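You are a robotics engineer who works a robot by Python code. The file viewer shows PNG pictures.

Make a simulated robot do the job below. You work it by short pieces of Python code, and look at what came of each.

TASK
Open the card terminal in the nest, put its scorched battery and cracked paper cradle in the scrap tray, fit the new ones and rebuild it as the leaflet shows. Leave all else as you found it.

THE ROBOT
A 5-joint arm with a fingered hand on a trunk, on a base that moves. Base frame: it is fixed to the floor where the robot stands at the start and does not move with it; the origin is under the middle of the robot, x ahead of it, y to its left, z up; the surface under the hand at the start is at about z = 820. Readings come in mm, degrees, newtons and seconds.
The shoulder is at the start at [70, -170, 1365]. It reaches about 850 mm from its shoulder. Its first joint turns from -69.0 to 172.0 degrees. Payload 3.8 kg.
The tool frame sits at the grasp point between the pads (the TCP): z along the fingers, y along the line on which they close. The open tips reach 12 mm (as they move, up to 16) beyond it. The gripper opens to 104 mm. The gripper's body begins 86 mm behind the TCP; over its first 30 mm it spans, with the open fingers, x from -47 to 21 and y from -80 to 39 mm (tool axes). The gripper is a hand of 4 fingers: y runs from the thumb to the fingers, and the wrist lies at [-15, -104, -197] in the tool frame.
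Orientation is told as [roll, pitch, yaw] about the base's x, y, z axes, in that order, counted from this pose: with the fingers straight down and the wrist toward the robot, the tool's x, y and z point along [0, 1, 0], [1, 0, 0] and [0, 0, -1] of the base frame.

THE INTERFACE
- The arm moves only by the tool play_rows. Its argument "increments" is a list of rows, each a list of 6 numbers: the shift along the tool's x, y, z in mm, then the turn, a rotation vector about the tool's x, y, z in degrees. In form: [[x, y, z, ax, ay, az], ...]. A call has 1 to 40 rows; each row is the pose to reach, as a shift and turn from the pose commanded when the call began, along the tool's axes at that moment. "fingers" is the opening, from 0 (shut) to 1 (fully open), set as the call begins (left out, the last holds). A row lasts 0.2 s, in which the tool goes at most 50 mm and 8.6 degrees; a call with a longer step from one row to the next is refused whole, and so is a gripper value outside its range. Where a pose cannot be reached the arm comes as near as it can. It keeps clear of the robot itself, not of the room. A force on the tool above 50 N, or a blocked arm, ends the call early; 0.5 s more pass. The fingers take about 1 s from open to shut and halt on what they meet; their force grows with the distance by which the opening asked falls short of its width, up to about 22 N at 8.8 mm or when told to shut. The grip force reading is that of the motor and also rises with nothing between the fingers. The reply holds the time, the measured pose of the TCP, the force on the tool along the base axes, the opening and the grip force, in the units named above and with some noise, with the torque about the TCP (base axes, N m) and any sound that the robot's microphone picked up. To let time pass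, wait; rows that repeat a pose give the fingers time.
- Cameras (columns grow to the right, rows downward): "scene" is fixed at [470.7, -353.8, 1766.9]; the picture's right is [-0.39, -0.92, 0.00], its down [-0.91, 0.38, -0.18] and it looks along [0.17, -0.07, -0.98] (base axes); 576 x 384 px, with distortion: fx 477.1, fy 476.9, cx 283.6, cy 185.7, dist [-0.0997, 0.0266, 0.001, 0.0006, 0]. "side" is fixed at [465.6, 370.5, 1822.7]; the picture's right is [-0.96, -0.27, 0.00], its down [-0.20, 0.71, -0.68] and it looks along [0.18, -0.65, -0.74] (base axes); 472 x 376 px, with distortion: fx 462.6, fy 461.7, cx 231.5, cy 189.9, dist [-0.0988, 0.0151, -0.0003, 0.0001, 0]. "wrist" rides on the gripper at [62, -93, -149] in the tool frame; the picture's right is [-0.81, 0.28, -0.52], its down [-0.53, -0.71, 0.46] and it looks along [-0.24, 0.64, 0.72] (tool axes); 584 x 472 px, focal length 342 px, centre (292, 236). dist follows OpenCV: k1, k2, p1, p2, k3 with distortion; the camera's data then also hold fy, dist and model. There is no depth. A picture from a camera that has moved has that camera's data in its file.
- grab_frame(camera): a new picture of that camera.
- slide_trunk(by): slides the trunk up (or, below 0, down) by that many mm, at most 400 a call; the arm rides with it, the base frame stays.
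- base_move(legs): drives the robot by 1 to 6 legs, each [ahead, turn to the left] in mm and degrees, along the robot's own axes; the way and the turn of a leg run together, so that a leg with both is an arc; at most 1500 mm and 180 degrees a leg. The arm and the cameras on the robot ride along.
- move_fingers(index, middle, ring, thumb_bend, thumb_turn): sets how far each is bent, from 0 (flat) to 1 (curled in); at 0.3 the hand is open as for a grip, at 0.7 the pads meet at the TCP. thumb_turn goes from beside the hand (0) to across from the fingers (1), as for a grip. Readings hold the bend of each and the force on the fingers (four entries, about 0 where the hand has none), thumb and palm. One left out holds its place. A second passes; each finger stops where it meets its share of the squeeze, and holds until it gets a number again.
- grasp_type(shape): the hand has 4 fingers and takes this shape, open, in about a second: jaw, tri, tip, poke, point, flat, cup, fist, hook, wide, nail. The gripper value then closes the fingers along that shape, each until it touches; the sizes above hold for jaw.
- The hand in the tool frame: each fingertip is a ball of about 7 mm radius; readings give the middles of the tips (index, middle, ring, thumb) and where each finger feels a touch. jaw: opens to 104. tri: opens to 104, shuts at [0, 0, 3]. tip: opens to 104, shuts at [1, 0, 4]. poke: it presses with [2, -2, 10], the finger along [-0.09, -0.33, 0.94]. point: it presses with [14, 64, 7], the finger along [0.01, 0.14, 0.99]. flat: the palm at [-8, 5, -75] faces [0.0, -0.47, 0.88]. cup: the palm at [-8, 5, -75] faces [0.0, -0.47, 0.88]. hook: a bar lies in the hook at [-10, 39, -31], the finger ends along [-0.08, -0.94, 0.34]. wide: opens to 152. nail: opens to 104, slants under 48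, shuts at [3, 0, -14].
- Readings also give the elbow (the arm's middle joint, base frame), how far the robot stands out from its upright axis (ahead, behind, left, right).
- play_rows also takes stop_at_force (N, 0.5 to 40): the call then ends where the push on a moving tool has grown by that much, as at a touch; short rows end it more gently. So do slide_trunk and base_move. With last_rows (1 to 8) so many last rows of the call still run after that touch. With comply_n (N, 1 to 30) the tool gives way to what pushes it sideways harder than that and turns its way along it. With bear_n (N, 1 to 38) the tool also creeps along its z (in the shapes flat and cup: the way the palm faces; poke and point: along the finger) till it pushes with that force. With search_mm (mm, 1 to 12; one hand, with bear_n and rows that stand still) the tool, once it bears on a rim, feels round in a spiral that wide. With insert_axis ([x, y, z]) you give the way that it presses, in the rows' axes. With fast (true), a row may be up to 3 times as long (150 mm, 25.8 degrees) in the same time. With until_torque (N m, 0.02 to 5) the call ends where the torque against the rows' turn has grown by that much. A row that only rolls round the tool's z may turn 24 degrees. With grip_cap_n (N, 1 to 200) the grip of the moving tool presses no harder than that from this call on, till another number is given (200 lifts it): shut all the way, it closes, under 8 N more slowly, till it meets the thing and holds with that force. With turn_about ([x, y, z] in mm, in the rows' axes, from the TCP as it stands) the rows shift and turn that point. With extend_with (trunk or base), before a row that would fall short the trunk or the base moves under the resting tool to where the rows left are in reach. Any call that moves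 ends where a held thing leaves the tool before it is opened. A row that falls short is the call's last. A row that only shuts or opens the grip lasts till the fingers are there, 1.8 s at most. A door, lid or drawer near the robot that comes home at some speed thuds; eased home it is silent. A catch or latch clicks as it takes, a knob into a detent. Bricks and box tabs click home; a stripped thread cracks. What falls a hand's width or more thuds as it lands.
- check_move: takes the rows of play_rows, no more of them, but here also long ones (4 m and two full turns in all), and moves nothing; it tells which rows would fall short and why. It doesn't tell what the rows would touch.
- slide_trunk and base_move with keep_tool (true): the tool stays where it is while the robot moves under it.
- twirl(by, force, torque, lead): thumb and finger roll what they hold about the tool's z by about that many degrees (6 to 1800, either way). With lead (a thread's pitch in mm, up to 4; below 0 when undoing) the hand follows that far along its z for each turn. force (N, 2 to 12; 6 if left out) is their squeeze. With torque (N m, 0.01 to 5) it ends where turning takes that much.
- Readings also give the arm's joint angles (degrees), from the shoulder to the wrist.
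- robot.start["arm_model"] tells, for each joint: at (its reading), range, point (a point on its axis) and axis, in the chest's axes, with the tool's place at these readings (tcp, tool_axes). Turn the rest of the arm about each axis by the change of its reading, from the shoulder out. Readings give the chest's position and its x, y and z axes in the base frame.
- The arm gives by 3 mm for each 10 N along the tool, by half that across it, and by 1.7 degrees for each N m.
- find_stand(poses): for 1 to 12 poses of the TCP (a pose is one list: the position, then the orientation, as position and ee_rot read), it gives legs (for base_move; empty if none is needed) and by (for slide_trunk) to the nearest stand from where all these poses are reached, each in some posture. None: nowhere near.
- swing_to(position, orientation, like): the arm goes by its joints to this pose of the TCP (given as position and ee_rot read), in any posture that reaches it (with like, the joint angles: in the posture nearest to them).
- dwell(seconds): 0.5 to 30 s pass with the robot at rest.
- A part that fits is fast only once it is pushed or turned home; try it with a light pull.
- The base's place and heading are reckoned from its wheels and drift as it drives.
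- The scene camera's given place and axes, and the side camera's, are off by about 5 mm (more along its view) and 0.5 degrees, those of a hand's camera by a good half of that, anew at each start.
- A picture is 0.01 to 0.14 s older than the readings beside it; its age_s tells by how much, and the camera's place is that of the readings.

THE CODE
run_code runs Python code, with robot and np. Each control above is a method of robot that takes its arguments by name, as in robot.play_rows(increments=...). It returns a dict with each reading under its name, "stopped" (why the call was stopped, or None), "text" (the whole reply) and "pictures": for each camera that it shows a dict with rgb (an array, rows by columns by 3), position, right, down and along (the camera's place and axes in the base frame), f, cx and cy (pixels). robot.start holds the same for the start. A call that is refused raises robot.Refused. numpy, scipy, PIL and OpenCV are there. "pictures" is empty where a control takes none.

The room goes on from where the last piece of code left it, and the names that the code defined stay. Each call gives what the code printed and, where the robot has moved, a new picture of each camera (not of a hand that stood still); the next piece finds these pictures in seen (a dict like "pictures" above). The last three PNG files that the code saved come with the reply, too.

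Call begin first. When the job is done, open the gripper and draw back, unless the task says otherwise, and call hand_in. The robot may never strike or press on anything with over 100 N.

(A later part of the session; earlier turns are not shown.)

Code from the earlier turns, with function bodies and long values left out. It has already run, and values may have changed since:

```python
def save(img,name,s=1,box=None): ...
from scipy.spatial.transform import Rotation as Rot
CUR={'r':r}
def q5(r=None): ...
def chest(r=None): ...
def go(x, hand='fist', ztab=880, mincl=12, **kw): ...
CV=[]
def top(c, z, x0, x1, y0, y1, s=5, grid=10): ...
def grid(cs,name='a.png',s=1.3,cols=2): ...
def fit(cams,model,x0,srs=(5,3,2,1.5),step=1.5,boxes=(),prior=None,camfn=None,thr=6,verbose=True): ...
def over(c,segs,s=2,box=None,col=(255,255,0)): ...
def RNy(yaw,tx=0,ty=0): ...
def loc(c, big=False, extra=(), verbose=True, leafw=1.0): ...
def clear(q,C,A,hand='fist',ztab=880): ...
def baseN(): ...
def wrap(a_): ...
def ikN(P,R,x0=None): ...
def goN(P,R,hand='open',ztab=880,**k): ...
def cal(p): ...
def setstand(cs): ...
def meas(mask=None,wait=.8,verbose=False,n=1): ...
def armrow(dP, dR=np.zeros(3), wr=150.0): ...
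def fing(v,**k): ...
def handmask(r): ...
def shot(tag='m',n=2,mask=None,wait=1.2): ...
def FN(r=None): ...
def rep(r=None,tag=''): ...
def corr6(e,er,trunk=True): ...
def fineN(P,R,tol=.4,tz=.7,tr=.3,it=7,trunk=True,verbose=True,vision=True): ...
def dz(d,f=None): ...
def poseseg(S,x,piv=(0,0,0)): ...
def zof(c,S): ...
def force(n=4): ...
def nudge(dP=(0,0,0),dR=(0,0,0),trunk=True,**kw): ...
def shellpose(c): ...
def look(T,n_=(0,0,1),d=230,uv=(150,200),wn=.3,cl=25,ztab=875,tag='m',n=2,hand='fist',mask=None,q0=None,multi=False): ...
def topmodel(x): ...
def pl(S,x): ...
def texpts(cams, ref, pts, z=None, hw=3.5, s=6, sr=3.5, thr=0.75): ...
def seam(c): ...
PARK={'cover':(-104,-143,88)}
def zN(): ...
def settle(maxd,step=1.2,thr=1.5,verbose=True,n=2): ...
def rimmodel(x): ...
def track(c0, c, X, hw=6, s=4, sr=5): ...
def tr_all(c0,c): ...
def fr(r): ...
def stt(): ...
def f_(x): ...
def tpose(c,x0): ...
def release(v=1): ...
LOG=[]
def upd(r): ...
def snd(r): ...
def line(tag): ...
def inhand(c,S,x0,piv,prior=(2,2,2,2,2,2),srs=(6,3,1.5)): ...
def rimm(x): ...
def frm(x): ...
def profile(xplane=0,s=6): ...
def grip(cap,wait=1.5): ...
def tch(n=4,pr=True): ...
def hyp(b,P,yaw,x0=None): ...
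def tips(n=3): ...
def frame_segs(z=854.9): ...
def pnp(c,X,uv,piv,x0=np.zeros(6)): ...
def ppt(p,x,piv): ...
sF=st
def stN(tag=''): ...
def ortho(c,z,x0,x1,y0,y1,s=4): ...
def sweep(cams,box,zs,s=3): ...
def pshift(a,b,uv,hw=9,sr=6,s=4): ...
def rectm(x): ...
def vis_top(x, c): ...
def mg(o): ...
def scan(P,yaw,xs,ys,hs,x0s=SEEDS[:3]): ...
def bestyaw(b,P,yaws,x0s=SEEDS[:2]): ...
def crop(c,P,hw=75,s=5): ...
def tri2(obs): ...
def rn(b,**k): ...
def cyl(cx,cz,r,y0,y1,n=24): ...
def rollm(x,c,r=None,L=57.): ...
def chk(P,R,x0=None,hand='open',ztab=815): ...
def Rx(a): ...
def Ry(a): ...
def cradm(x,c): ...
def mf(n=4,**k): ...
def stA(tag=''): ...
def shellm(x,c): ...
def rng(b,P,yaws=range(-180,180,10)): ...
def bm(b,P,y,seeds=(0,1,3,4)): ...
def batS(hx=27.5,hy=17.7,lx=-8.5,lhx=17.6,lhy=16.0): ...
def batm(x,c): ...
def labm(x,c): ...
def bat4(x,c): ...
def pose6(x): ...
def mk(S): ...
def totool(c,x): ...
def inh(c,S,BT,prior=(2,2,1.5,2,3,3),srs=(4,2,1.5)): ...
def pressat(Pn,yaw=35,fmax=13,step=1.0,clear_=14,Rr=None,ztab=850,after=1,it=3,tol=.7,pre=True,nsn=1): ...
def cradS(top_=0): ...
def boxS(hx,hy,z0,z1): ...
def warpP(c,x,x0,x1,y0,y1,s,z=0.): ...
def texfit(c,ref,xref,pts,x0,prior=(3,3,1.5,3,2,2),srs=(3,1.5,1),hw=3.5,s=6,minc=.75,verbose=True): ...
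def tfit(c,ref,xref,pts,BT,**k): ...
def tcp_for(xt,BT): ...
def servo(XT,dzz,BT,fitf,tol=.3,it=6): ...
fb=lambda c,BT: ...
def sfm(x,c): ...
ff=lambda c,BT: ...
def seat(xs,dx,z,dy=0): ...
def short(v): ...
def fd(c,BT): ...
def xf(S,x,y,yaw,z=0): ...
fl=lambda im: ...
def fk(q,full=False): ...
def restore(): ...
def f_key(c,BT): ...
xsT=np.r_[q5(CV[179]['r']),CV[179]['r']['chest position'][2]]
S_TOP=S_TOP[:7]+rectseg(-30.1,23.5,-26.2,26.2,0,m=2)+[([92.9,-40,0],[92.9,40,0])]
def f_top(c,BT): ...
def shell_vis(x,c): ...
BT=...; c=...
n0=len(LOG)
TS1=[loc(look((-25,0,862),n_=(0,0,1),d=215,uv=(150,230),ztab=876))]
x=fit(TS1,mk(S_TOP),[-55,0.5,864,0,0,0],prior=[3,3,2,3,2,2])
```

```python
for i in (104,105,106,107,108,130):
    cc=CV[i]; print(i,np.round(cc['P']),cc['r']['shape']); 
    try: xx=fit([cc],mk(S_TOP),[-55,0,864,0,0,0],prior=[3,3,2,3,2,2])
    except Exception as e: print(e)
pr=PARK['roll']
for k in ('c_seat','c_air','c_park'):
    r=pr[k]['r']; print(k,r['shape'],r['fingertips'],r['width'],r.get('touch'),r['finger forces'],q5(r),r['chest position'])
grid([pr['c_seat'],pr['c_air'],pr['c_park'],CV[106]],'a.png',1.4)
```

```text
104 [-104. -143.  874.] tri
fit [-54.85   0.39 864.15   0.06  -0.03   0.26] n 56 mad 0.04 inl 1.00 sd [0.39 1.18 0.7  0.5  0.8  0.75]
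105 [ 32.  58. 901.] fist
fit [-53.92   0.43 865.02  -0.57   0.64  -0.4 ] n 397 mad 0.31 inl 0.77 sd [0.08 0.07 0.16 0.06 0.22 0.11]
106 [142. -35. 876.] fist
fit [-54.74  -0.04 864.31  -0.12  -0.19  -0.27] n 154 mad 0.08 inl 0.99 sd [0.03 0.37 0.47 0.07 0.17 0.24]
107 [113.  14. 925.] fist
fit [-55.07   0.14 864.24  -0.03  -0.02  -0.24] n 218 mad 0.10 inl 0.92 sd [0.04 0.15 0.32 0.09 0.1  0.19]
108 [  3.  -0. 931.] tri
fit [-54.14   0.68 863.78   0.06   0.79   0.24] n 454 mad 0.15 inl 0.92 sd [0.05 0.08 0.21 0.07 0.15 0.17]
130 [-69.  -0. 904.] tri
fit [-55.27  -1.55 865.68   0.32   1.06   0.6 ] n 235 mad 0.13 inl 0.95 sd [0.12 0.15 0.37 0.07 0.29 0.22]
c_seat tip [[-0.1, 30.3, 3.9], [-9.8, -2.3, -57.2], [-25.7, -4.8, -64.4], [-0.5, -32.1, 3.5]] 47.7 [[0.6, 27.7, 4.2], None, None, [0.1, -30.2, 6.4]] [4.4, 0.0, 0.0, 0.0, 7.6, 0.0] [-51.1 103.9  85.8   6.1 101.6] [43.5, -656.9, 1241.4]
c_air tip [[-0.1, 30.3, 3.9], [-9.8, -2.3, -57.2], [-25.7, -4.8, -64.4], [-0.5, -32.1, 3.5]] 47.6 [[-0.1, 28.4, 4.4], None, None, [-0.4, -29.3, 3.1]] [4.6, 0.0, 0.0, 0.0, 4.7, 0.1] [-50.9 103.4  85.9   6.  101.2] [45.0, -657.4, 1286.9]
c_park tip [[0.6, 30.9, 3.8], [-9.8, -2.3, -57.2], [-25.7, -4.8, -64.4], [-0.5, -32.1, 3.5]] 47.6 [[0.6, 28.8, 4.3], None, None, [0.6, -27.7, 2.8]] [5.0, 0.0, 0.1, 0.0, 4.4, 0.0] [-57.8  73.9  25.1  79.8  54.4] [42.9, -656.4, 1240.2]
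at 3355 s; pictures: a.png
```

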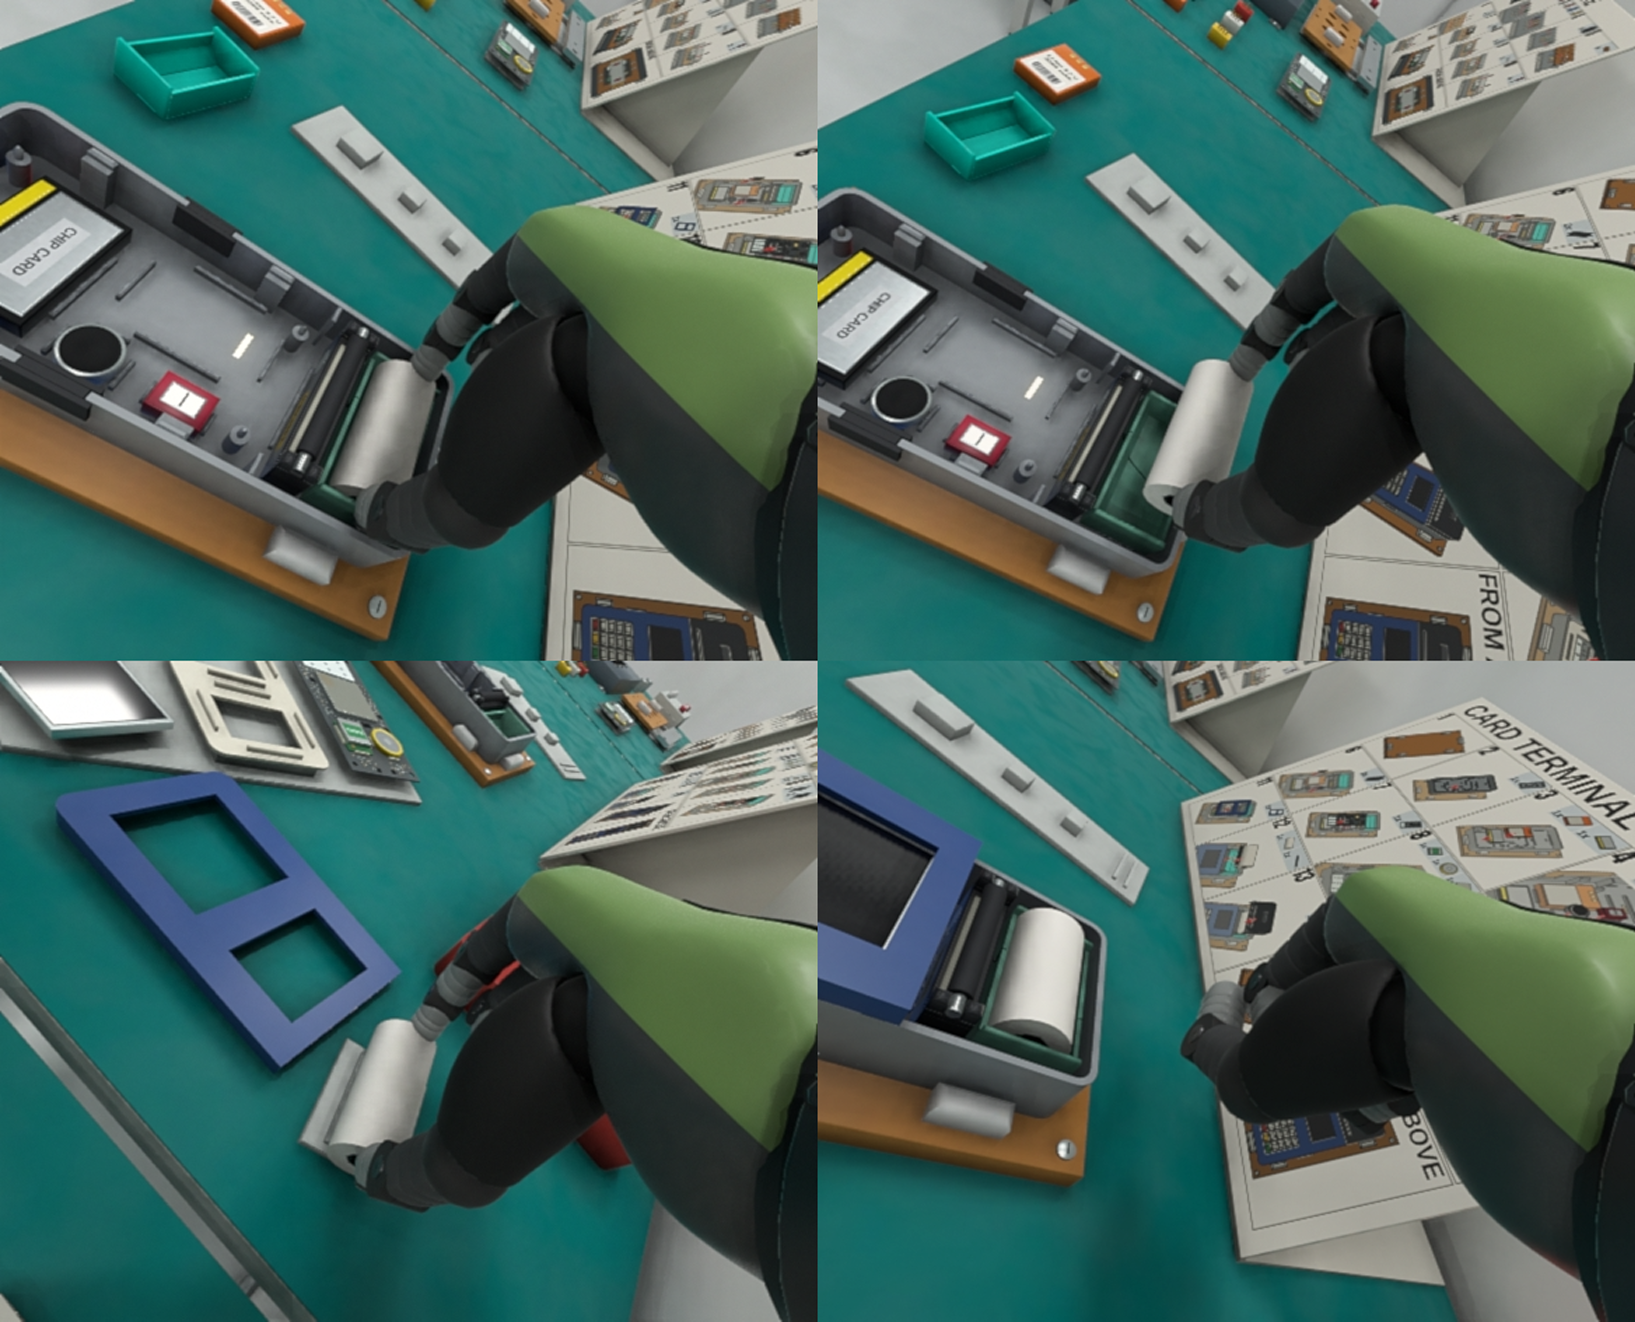

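```python
RC=np.array([231.1,-364.8,837.]); ax=np.array([np.cos(np.radians(110.9)),np.sin(np.radians(110.9)),0])
def rollpose(t,t2=0,RC=RC,yaw=110.9,h_=15.6):
    a=np.array([np.cos(np.radians(yaw)),np.sin(np.radians(yaw)),0]); e1=np.array([a[1],-a[0],0])
    R_=Rot.from_rotvec(a*t,degrees=True).as_matrix()@Rot.from_rotvec(e1*t2,degrees=True).as_matrix()@RNy(yaw)
    return RC-R_[:,2]*h_,R_
xsR=np.r_[q5(pr['c_park']['r']),pr['c_park']['r']['chest position'][2]]
for t in (0,-15,-25,-35,-45,15):
    P_,R_=rollpose(t)
    print(t,np.round(P_,1),np.round(R_[:,2],2),chk(P_,R_,xsR),chk(P_,R_,xsT))
print(baseN())
```

```text
0 [ 231.1 -364.8  852.6] [ 0.  0. -1.] None None
-15 [ 227.3 -366.2  852.1] [ 0.24  0.09 -0.97] ([-53.3, 83.6, 38.2, 63.6, 44.9, 1230.0], 12.7, [6.6, 'leaf2']) ([-53.3, 83.6, 38.2, 63.6, 44.9, 1230.0], 12.7, [6.6, 'leaf2'])
-25 [ 224.9 -367.2  851.1] [ 0.39  0.15 -0.91] ([-48.1, 76.1, 43.6, 52.2, 32.2, 1277.8], 17.9, [21.9, 'table']) ([-48.1, 76.1, 43.6, 52.2, 32.2, 1277.8], 17.9, [21.9, 'table'])
-35 [ 222.7 -368.   849.8] [ 0.54  0.2  -0.82] ([-40.9, 67.7, 43.9, 46.3, 18.2, 1315.1], 20.0, [19.9, 'table']) ([-40.9, 67.7, 43.9, 46.3, 18.2, 1315.1], 20.0, [19.9, 'table'])
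-45 [ 220.8 -368.7  848. ] [ 0.66  0.25 -0.71] ([-31.7, 59.0, 38.0, 46.6, 3.1, 1347.0], 20.0, [17.7, 'table']) ([-31.7, 59.0, 38.0, 46.6, 3.1, 1347.0], 20.0, [17.7, 'table'])
15 [ 234.9 -363.4  852.1] [-0.24 -0.09 -0.97] None None
[-520.65 -384.33   73.35]
at 3355 s; pictures: none, as the robot has not moved
```

```python
def clr_all(x,hand='open'):
    C,A=chest(); return clear(x[:5],np.r_[C[:2],x[5]],A,hand,700)
for t in (-22,-27,-32):
    for up in (0,20,45):
        P_,R_=rollpose(t); x=ikN(P_+[0,0,up],R_,xsR); print(t,up,np.round(x,1),clr_all(x))
x=ikN((60,-200,935),RNy(90),xsT); print(chk((60,-200,935),RNy(90),xsT,ztab=880)); r=go(x,ztab=880)
upd(robot.grasp_type(shape='tip')); fing(0.64,grip_cap_n=200)
P_,R_=rollpose(-27); x=ikN(P_+[0,0,42],R_,xsR); r=go(x,hand='open',ztab=858); print(r['stopped'])
c=meas(verbose=True); print(c['P'], rollm.smin, rollm.a0)
xr=fit([c],rollm,[231.1,-364.8,837,20.9,14,57.5],prior=[3,3,.5,3,.05,.05])
save(over(c,rollm(xr,c),2),'a.png'); T=tips()
```

```text
-22 0 [ -49.8   78.4   42.5   55.1   36.2 1265. ] [24.5, 'leaf2']
-22 20 [ -49.8   78.4   42.5   55.1   36.2 1285. ] [33.1, 'leaf2']
-22 45 [ -49.8   78.4   42.5   55.1   36.2 1310. ] [43.9, 'leaf2']
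-27 0 [ -46.8   74.5   44.1   50.6   29.5 1285.8] [33.2, 'leaf2']
-27 20 [ -46.8   74.5   44.1   50.6   29.5 1305.8] [40.7, 'leaf2']
-27 45 [ -46.8   74.5   44.1   50.6   29.5 1330.8] [45.1, 'leaf2']
-32 0 [ -43.3   70.3   44.4   47.5   22.6 1304.5] [38.4, 'leaf2']
-32 20 [ -43.3   70.3   44.4   47.5   22.6 1324.5] [42.9, 'leaf2']
-32 45 [ -43.3   70.3   44.4   47.5   22.6 1349.6] [44.1, 'leaf2']
([-54.3, 89.1, 88.1, 11.9, 75.7, 1388.1], 11.7, [42.0, 'table'])
None
loc [ 0.73 -0.31 -0.41  0.01 -0.01 -0.04] edges 154 mad 0.21 leaf 0 mad 0.00 sd [0.18 0.36 0.23]
[ 224.2  -368.12  892.58] -0.1 20
fit [ 231.79 -362.7   837.32   20.95   14.     57.51] n 68 mad 0.06 inl 0.97 sd [0.2  0.23 0.24 0.28 0.02 0.02]
bend [0.44, 0.93, 0.95, 0.45, 1.0] idx [-0.4 40.3  4.7] mid [ -8.8  -3.6 -47.1] ring [-25.2  -6.7 -55.5] thb [  0.1 -41.1   2.9]
at 3372 s; pictures: scene, wrist, side, a.png
```

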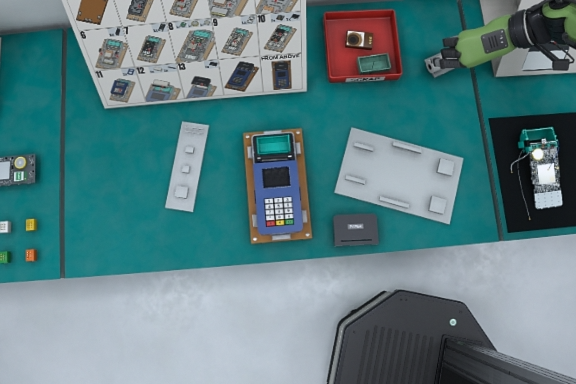

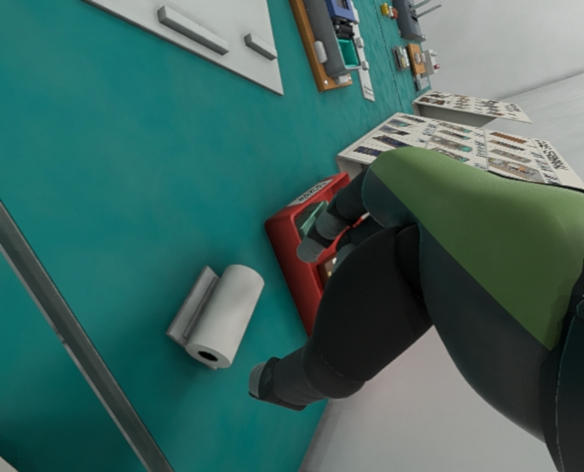

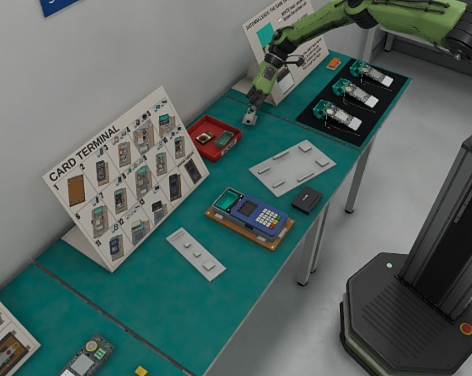

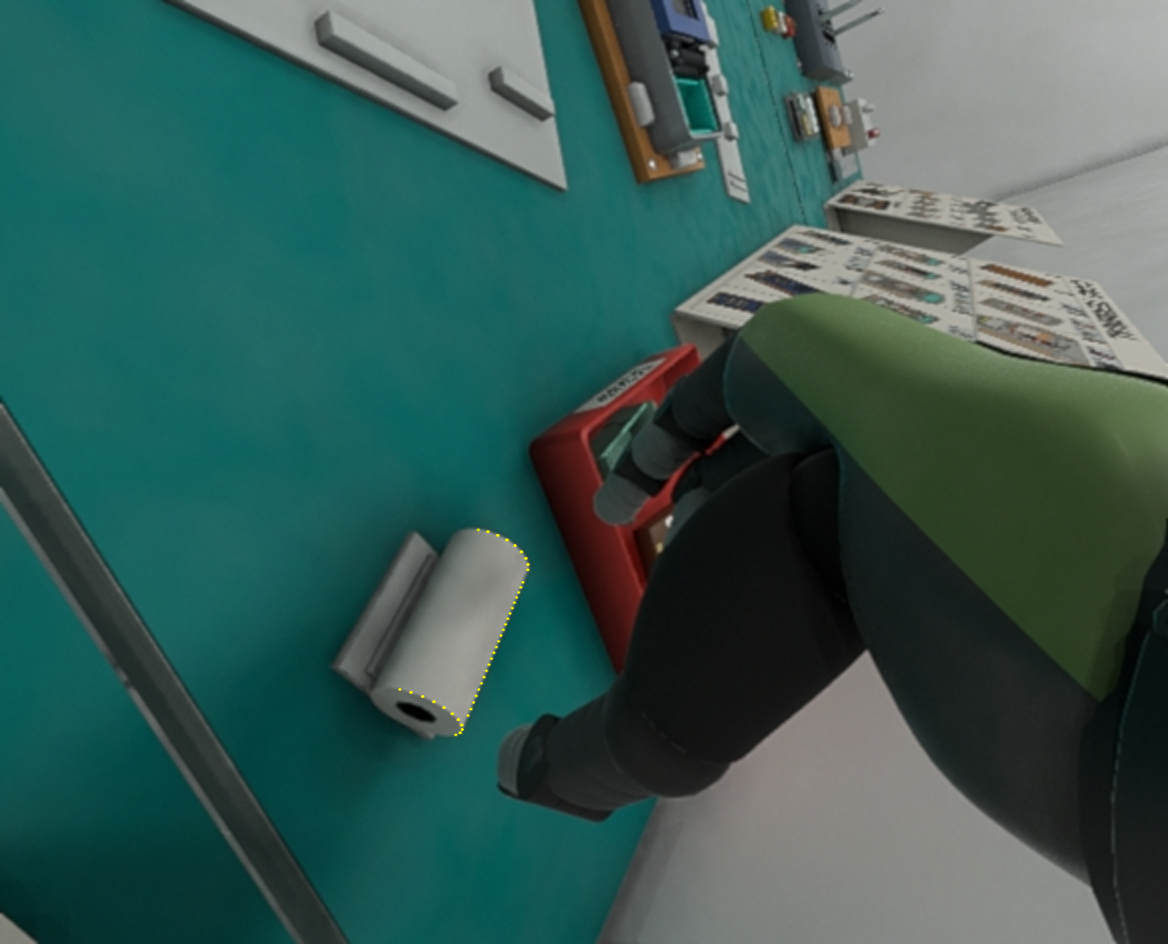

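```python
rollm.smin=-1; rollm.a0=-70
def rollm2(x,c):
    S=rollm(x,c); return [s_ if i<12 or (s_[0][2]+s_[1][2])/2>x[2]-4 else (s_[0],s_[1],False) for i,s_ in enumerate(S)]
xr=fit([c],rollm2,xr,prior=[3,3,1.5,3,.05,.05])
P_,R_=rollpose(-27,RC=xr[:3],yaw=90+xr[3])
dz(-18); c=fineN(P_+[0,0,22],R_,tol=.4,tz=1.5,tr=.3,it=4)
xr=fit([c],rollm2,xr,prior=[3,3,1.5,3,.05,.05]); P_,R_=rollpose(-27,RC=xr[:3],yaw=90+xr[3]); print(P_-c['P'])
save(over(c,rollm2(xr,c),4,(140,210,340,420)),'a.png')
```

```text
fit [ 231.04 -363.53  838.37   20.84   14.01   57.51] n 132 mad 0.11 inl 0.88 sd [0.18 0.25 0.29 0.21 0.02 0.02]
fine 1 err [ 0.28 -0.36  0.14] [ 0.04 -0.24 -0.04]
fit [ 231.09 -363.5   838.39   20.75   14.01   57.51] n 115 mad 0.11 inl 0.86 sd [0.19 0.27 0.27 0.23 0.02 0.02]
[ -0.23   0.41 -22.12]
at 3375 s; pictures: scene, wrist, side, a.png
```

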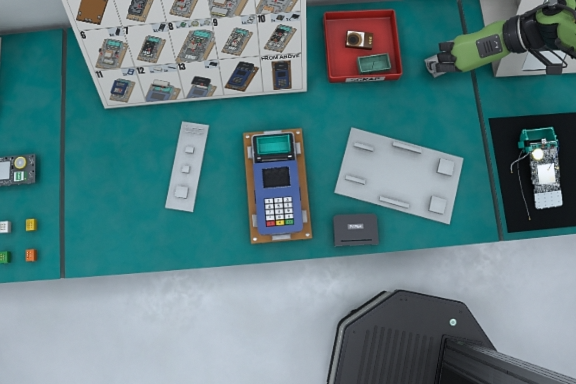

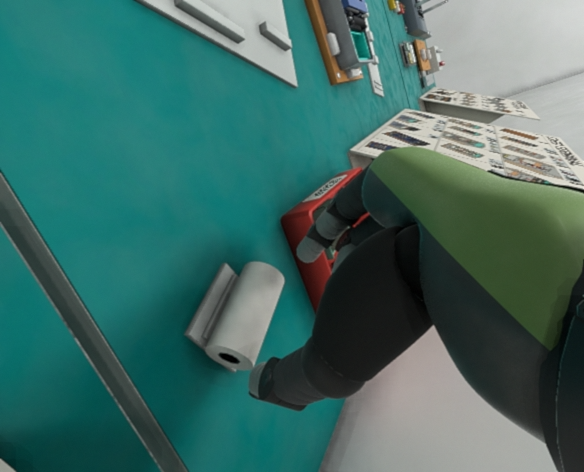

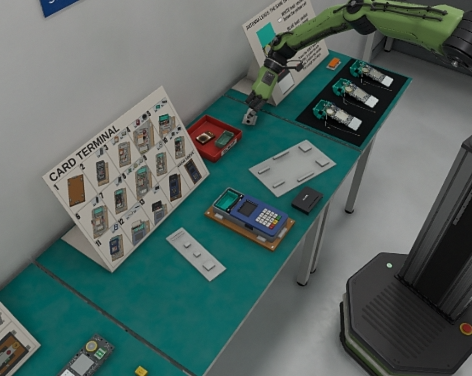

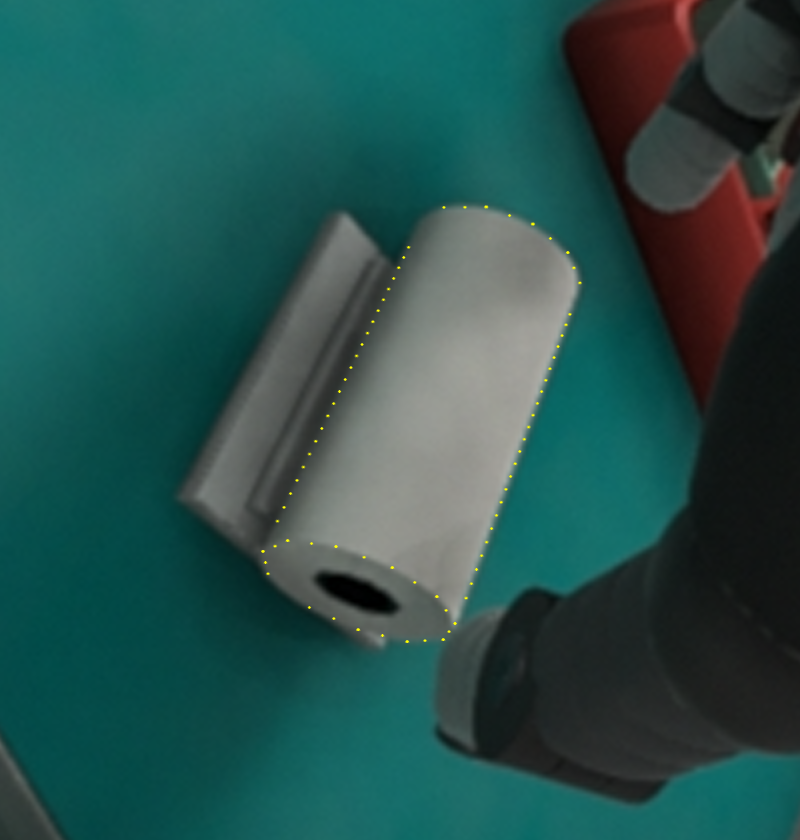

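```python
nudge((-0.2,0.4,0),trunk=False)
F=settle(21.9,step=4,thr=1.5)
c=meas(); xr=fit([c],rollm2,xr,prior=[3,3,1.5,3,.05,.05]); print('rel',c['R'].T@(xr[:3]-c['P']),c['P']); sF('down')
save(over(c,rollm2(xr,c),4,(160,190,360,420)),'a.png')
```

```text
settle 870.2:0.5 867.2:0.5 861.7:0.5 857.9:-0.1 854.0:-0.6 852.9:0.6 F [0.6 0.1 0.6 0.  0.  0. ]
fit [ 231.18 -363.2   838.51   21.09   14.01   57.51] n 83 mad 0.16 inl 0.78 sd [0.25 0.36 0.3  0.29 0.02 0.02]
rel [ 0.6   0.14 15.53] [ 225.08 -365.65  852.59]
down z 852.9 F [-0.1 -0.3 -0.2] M [-0.   -0.02  0.01] ff [0.0, 0.0, 0.0, 0.1, 0.1, 0.0] w 64.6 gf 0.1
at 3381 s; pictures: scene, wrist, side, a.png
```

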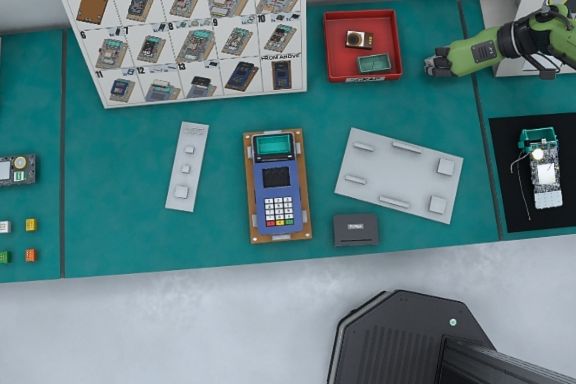

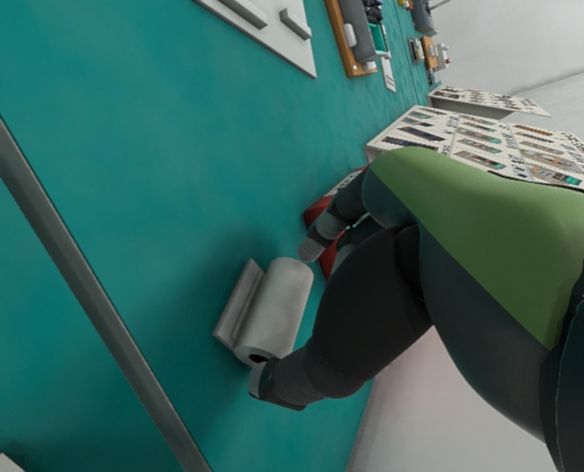

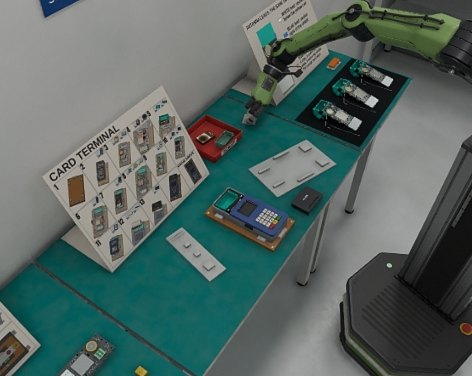

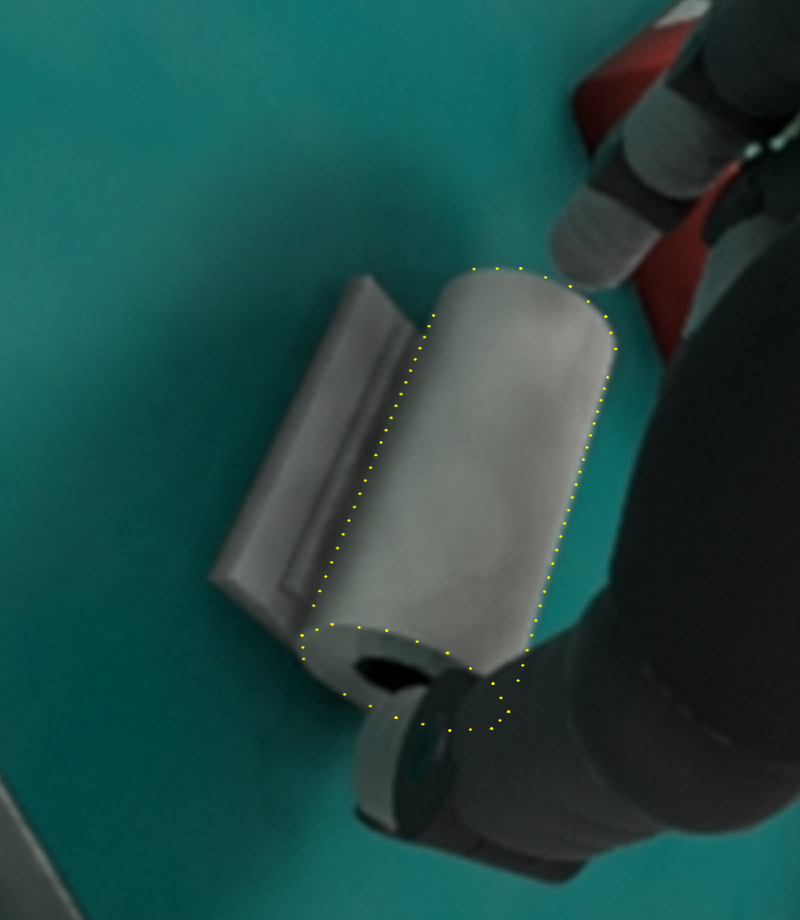

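```python
dz(-0.8); grip(5); tch(2)
def rollrel(c,x): return c['R'].T@(x[:3]-c['P'])
c=meas(); xr=fit([c],rollm2,xr,prior=[3,3,1.5,3,.05,.05]); BR=rollrel(c,xr); print('rel',BR,c['P'])
dz(5); sF('up'); c=meas(); xr=fit([c],rollm2,np.r_[c['P']+c['R']@BR,xr[3:]],prior=[3,3,1.5,3,.05,.05]); BR=rollrel(c,xr); print('rel',BR,c['P'])
save(over(c,rollm2(xr,c),4,(160,190,360,420)),'a.png')
```

```text
grip w 51.9 4.6 [5.0, 0.1, 0.0, 0.0, 4.9, 0.1] tips [[0.2, 31.9, 4.2], [-9.0, -3.0, -56.1], [-24.3, -6.1, -63.2], [-0.2, -35.7, 3.6]] touch [[0.4, 27.0, 3.7], None, None, [-0.4, -30.2, 3.0]] F [0.18 0.7  0.1 ]
   idx tip [ 0.2 31.9  4.2] touch [-0.2 26.7  3.9] d [-0.4 -5.2 -0.3] f 4.8
   thb tip [ -0.2 -35.7   3.6] touch [  0.  -29.5   3. ] d [ 0.2  6.2 -0.6] f 4.8
   w 51.9 gf 5.0 z 851.1 F [ 0.3 -0.2  0.1]
fit [ 231.52 -364.06  838.48   21.31   14.02   57.51] n 68 mad 0.12 inl 0.76 sd [0.27 0.42 0.32 0.34 0.02 0.02]
rel [ 0.26 -0.67 14.33] [ 225.39 -365.68  851.35]
up z 856.6 F [ 0.1 -0.1 -0.2] M [-0.   -0.01  0.  ] ff [4.7, 0.1, 0.1, 0.0, 4.6, 0.0] w 52.0 gf 4.9
fit [ 230.65 -364.11  843.14   19.94   14.02   57.51] n 70 mad 0.10 inl 0.86 sd [0.25 0.38 0.3  0.26 0.02 0.02]
rel [ 0.66 -0.63 14.33] [ 224.86 -365.65  856.19]
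at 3388 s; pictures: scene, wrist, side, a.png
```

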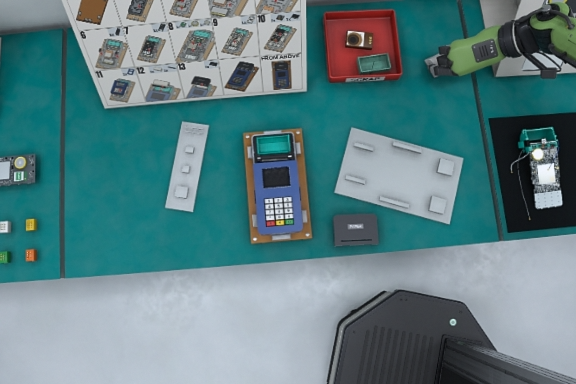

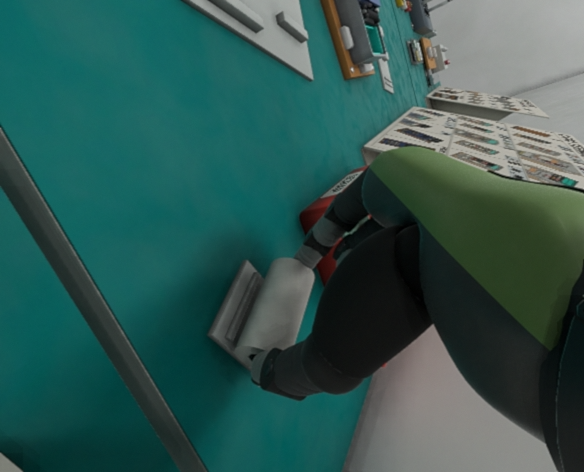

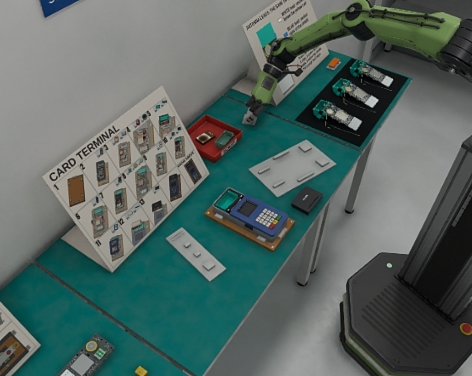

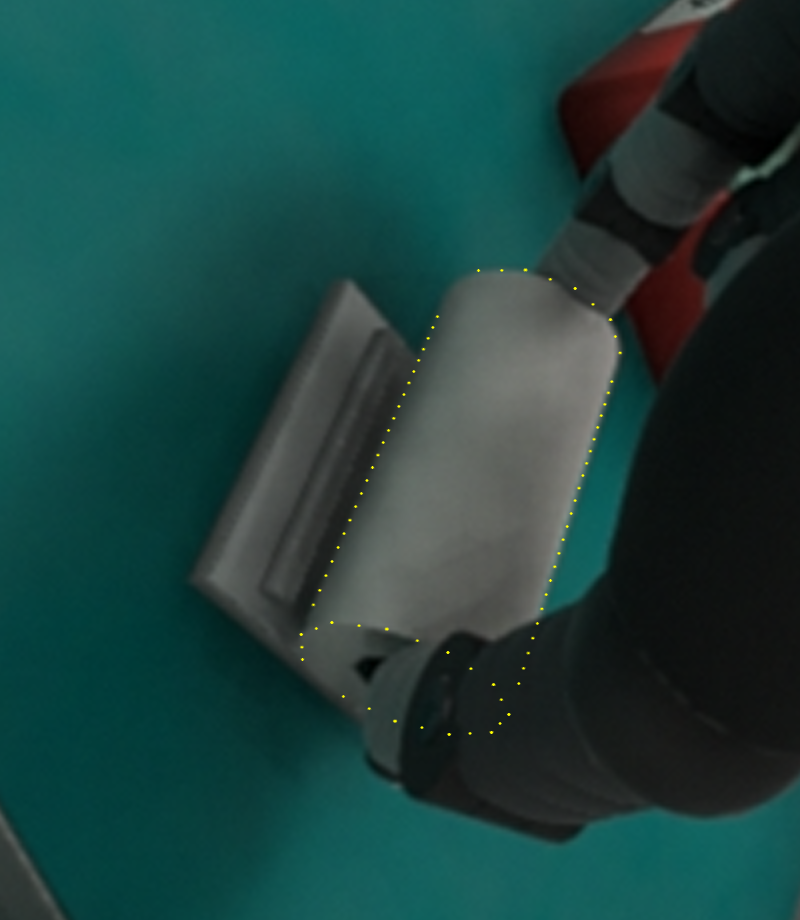

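```python
dz(42)
x0=np.r_[q5(),chest()[0][2]]; W=[]
for rc,t,yaw in (((170,-320,884),-17,104),((110,-250,884),-6,96),((85,-130,884),0,90),((75.5,0.5,884),0,90)):
    Pw,Rw=rollpose(t,RC=np.array(rc,float),yaw=yaw,h_=14.3); x=ikN(Pw,Rw,x0); print(chk(Pw,Rw,x0,ztab=860),clr_all(x)); x0=x; W.append(x)
for x in W:
    r=go(x,hand='open',ztab=860,mm=14,deg=3); print(r['stopped'],r['width'],r['finger forces'])
    if r['stopped'] or r['width']<45: break
c=meas(verbose=True); xr=fit([c],rollm2,np.r_[c['P']+c['R']@BR,0,14,57.5],prior=[3,3,1,3,.05,.05]); print('rel',rollrel(c,xr),c['P'])
save(over(c,rollm2(xr,c),3,(100,150,420,440)),'a.png')
```

```text
([-51.6, 76.7, 61.9, 34.3, 42.4, 1369.9], 14.4, [24.1, 'table']) [104.9, 'leaf2']
([-54.4, 84.3, 77.2, 21.8, 62.5, 1363.7], 11.6, [25.6, 'table']) [129.5, 'leaf']
([-52.2, 101.3, 85.9, 14.2, 88.1, 1293.0], 13.8, [25.3, 'table']) [94.3, 'leaf']
([-47.5, 123.8, 83.0, 18.9, 110.9, 1169.8], 18.5, [25.3, 'table']) [102.5, 'leaf']
None 51.7 [4.7, 0.0, 0.0, 0.0, 4.5, 0.0]
None 52.6 [5.2, 0.0, 0.1, 0.0, 5.1, 0.1]
None 52.6 [5.1, 0.1, 0.0, 0.0, 5.1, 0.1]
None 52.6 [5.0, 0.0, 0.1, 0.0, 5.1, 0.1]
loc [ 0.58 -0.23 -0.75 -0.04 -0.   -0.01] edges 163 mad 0.12 leaf 4 mad 0.34 sd [0.23 0.07 0.2 ]
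fit [ 73.85  -1.35 886.    -0.07  14.01  57.5 ] n 80 mad 0.12 inl 0.95 sd [0.13 0.2  0.33 0.18 0.02 0.02]
rel [ 0.92 -1.53 13.67] [ 74.75   0.16 899.67]
at 3406 s; pictures: scene, wrist, side, a.png
```

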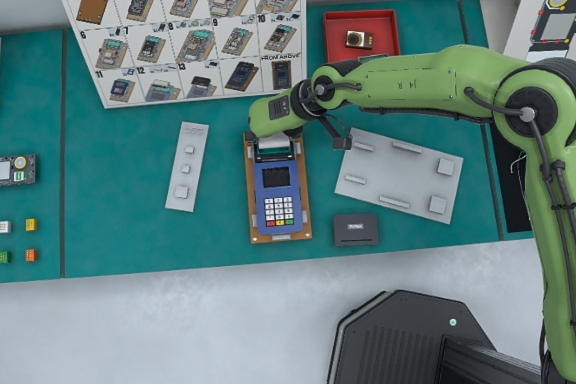

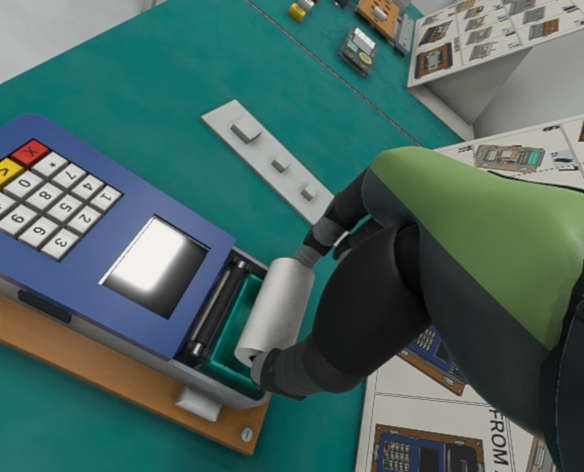

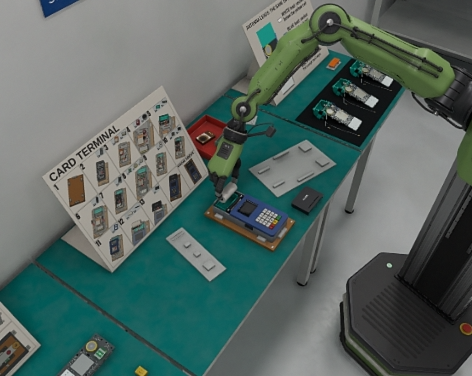

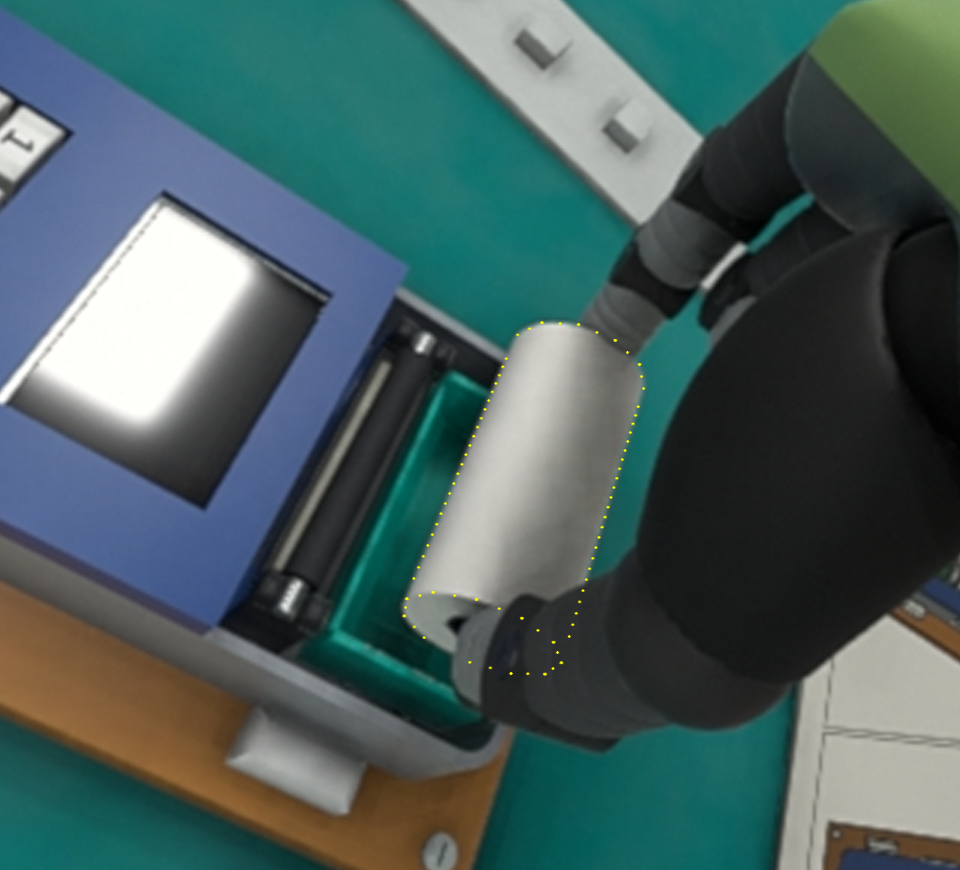

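```python
save(np.hstack([top(TS1[0],853.7,45,102,-44,44,9),top(c,853.7,45,102,-44,44,9)]),'a.png')
xt=fit([c],mk(S_TOP),[-55,0.5,864,0,0,0],prior=[3,3,.1,3,.05,.05]); tch(2)
```

```text
fit [-55.42   0.3  864.06  -0.     0.03  -0.  ] n 391 mad 0.16 inl 0.93 sd [0.03 0.05 0.04 0.05 0.02 0.02]
   idx tip [ 0.  32.   4.1] touch [-0.  27.2  4.2] d [-0.  -4.8  0.1] f 5.2
   thb tip [  0.1 -35.4   2.8] touch [  0. -30.   3.] d [-0.1  5.4  0.2] f 5.1
   w 52.6 gf 4.9 z 900.4 F [ 0.3  0.2 -1. ]
at 3407 s; pictures: scene, wrist, side, a.png
```

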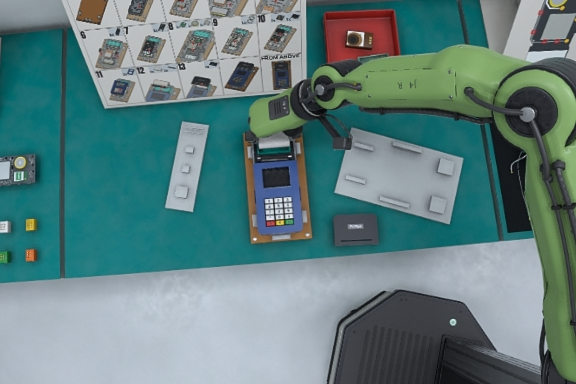

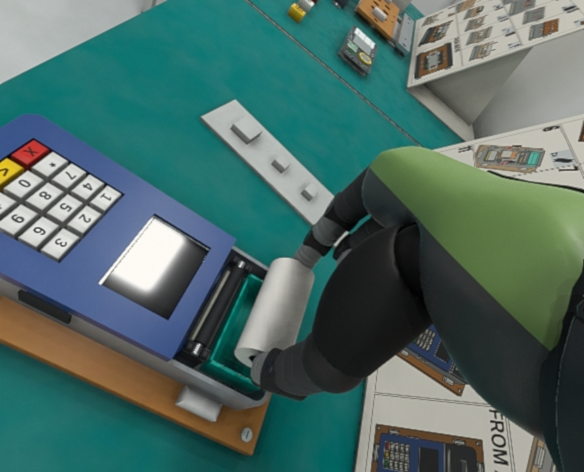

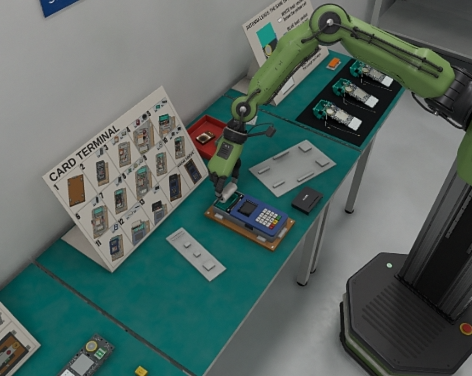

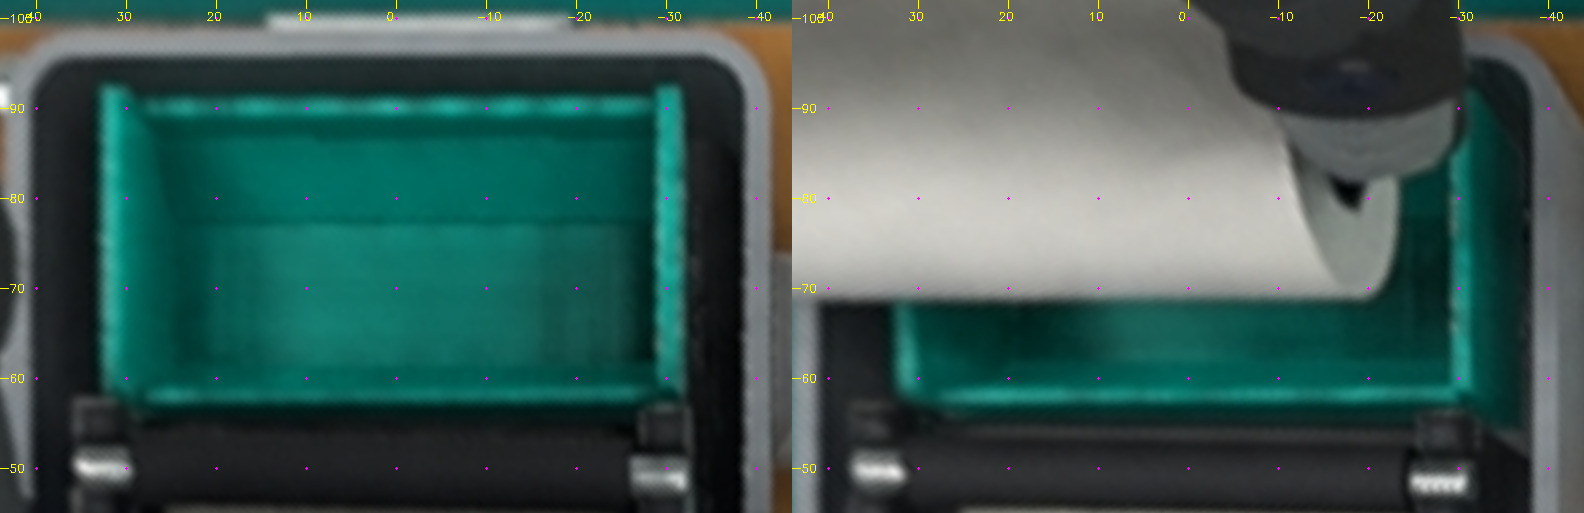

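```python
BR=np.array([0.9,-1.45,13.9]); RT=np.array([75.4,0.45,848.8]); R_=RNy(90)
dz(-13)
c=fineN(RT+[0,0,22]-R_@BR,R_,tol=.3,tz=1.5,tr=.25,it=5)
xr=fit([c],rollm2,np.r_[c['P']+c['R']@BR,0,14,57.5],prior=[3,3,.5,3,.05,.05]); print('rel',rollrel(c,xr),c['P'])
n0=len(LOG)
F=settle(9,step=2.2,thr=1.2)
c=meas(); xr=fit([c],rollm2,np.r_[c['P']+c['R']@BR,0,14,57.5],prior=[3,3,.5,3,.05,.05]); print('rel',rollrel(c,xr),c['P'],LOG[n0:])
save(over(c,rollm2(xr,c),3,(100,150,420,440)),'a.png')
```

```text
fine 5 err [-0.11 -0.4   0.19] [-0.1   0.18 -0.01]
fit [ 75.84  -0.06 871.12   0.29  14.01  57.5 ] n 77 mad 0.14 inl 0.88 sd [0.1  0.28 0.23 0.22 0.02 0.02]
rel [ 0.31 -1.54 13.77] [ 76.19   1.5  884.89]
settle 882.8:0.3 880.8:-0.8 879.1:-0.4 876.2:-0.8 876.4:0.2 F [-0.25 -0.19  0.2   0.    0.    0.  ]
fit [ 75.33   0.65 861.93  -0.14  14.    57.5 ] n 79 mad 0.09 inl 0.90 sd [0.09 0.16 0.22 0.18 0.02 0.02]
rel [ 0.64 -1.33 13.93] [ 76.03   1.99 875.86] []
at 3420 s; pictures: scene, wrist, side, a.png
```

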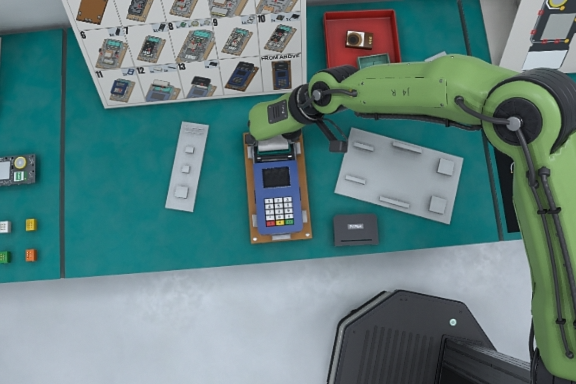

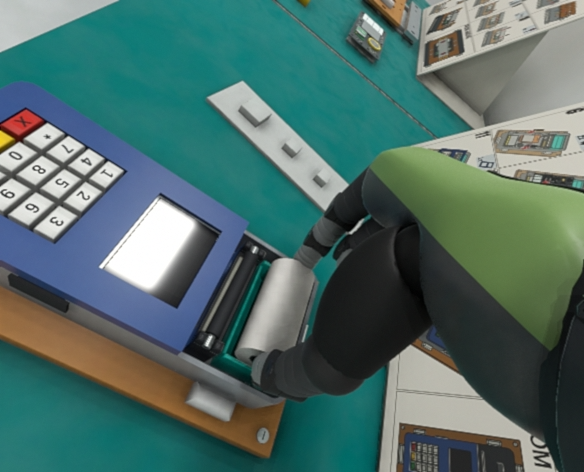

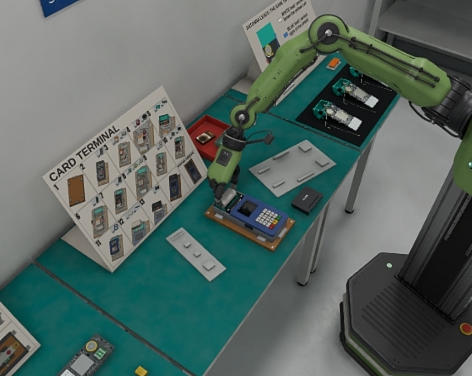

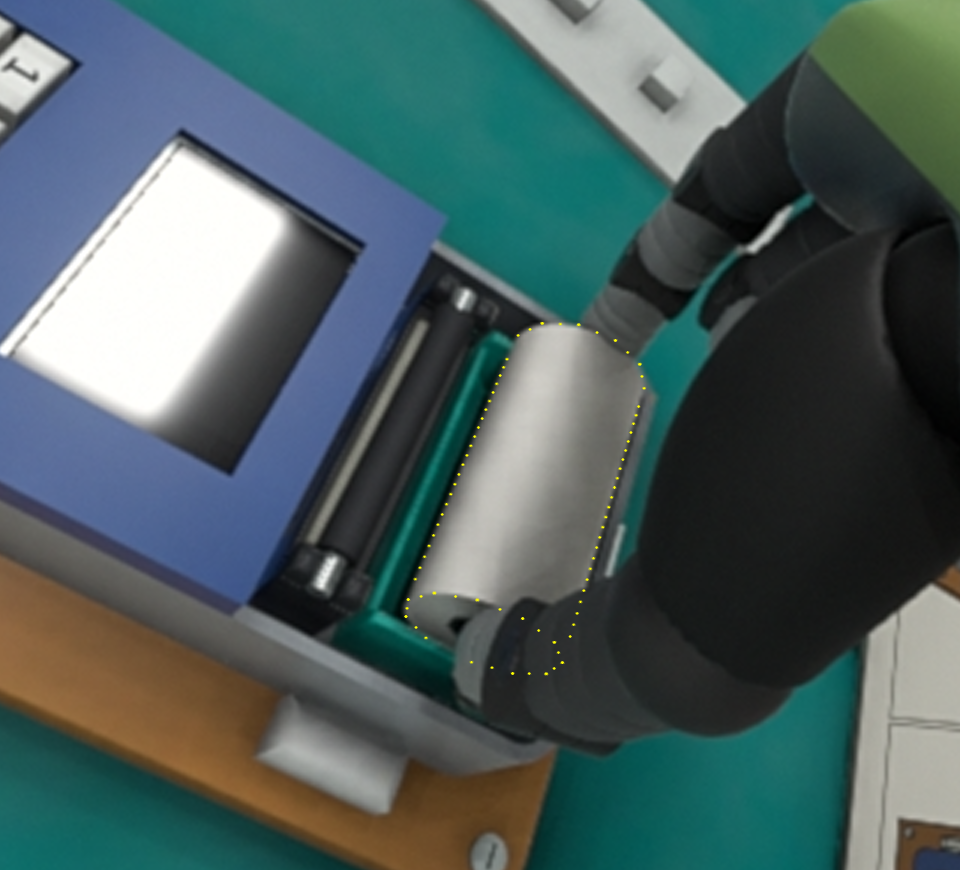

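```python
n0=len(LOG)
F=settle(7,step=2.3,thr=1.2)
F=settle(5,step=.9,thr=1.0)
F,c=stN('down'); xr=fit([c],rollm2,np.r_[c['P']+c['R']@BR,0,14,57.5],prior=[3,3,.5,3,.05,.05]); print('rel',rollrel(c,xr),c['P'],LOG[n0:])
save(over(c,rollm2(xr,c),3,(100,150,420,440)),'a.png')
```

```text
settle 874.3:-0.3 871.7:-0.6 871.0:0.4 870.9:0.1 F [-0.39  0.5   0.1   0.    0.    0.  ]
settle 868.1:-0.6 868.0:-0.5 866.2:0.2 866.3:0.0 866.0:0.9 866.0:1.1 F [-0.23  0.66  1.05 -0.01 -0.01 -0.01]
down z 866.0 F [-0.5  0.8  1.1] M [0.01 0.01 0.  ] ff [6.9, 0.1, 0.0, 0.0, 7.4, 0.0] w 52.2 gf 5.0
    P [ 76.1   1.8 864.5] touch [[76.9, 30.8, 860.4], [75.1, -30.7, 860.0]] tips [[76.2, 33.9, 860.9], [75.7, -33.4, 861.8]]
fit [ 74.39   0.16 850.68  -0.24  14.01  57.5 ] n 76 mad 0.25 inl 0.62 sd [0.09 0.18 0.24 0.25 0.02 0.02]
rel [ 1.62 -1.61 13.86] [ 76.07   1.79 864.53] []
at 3433 s; pictures: scene, wrist, side, a.png
```

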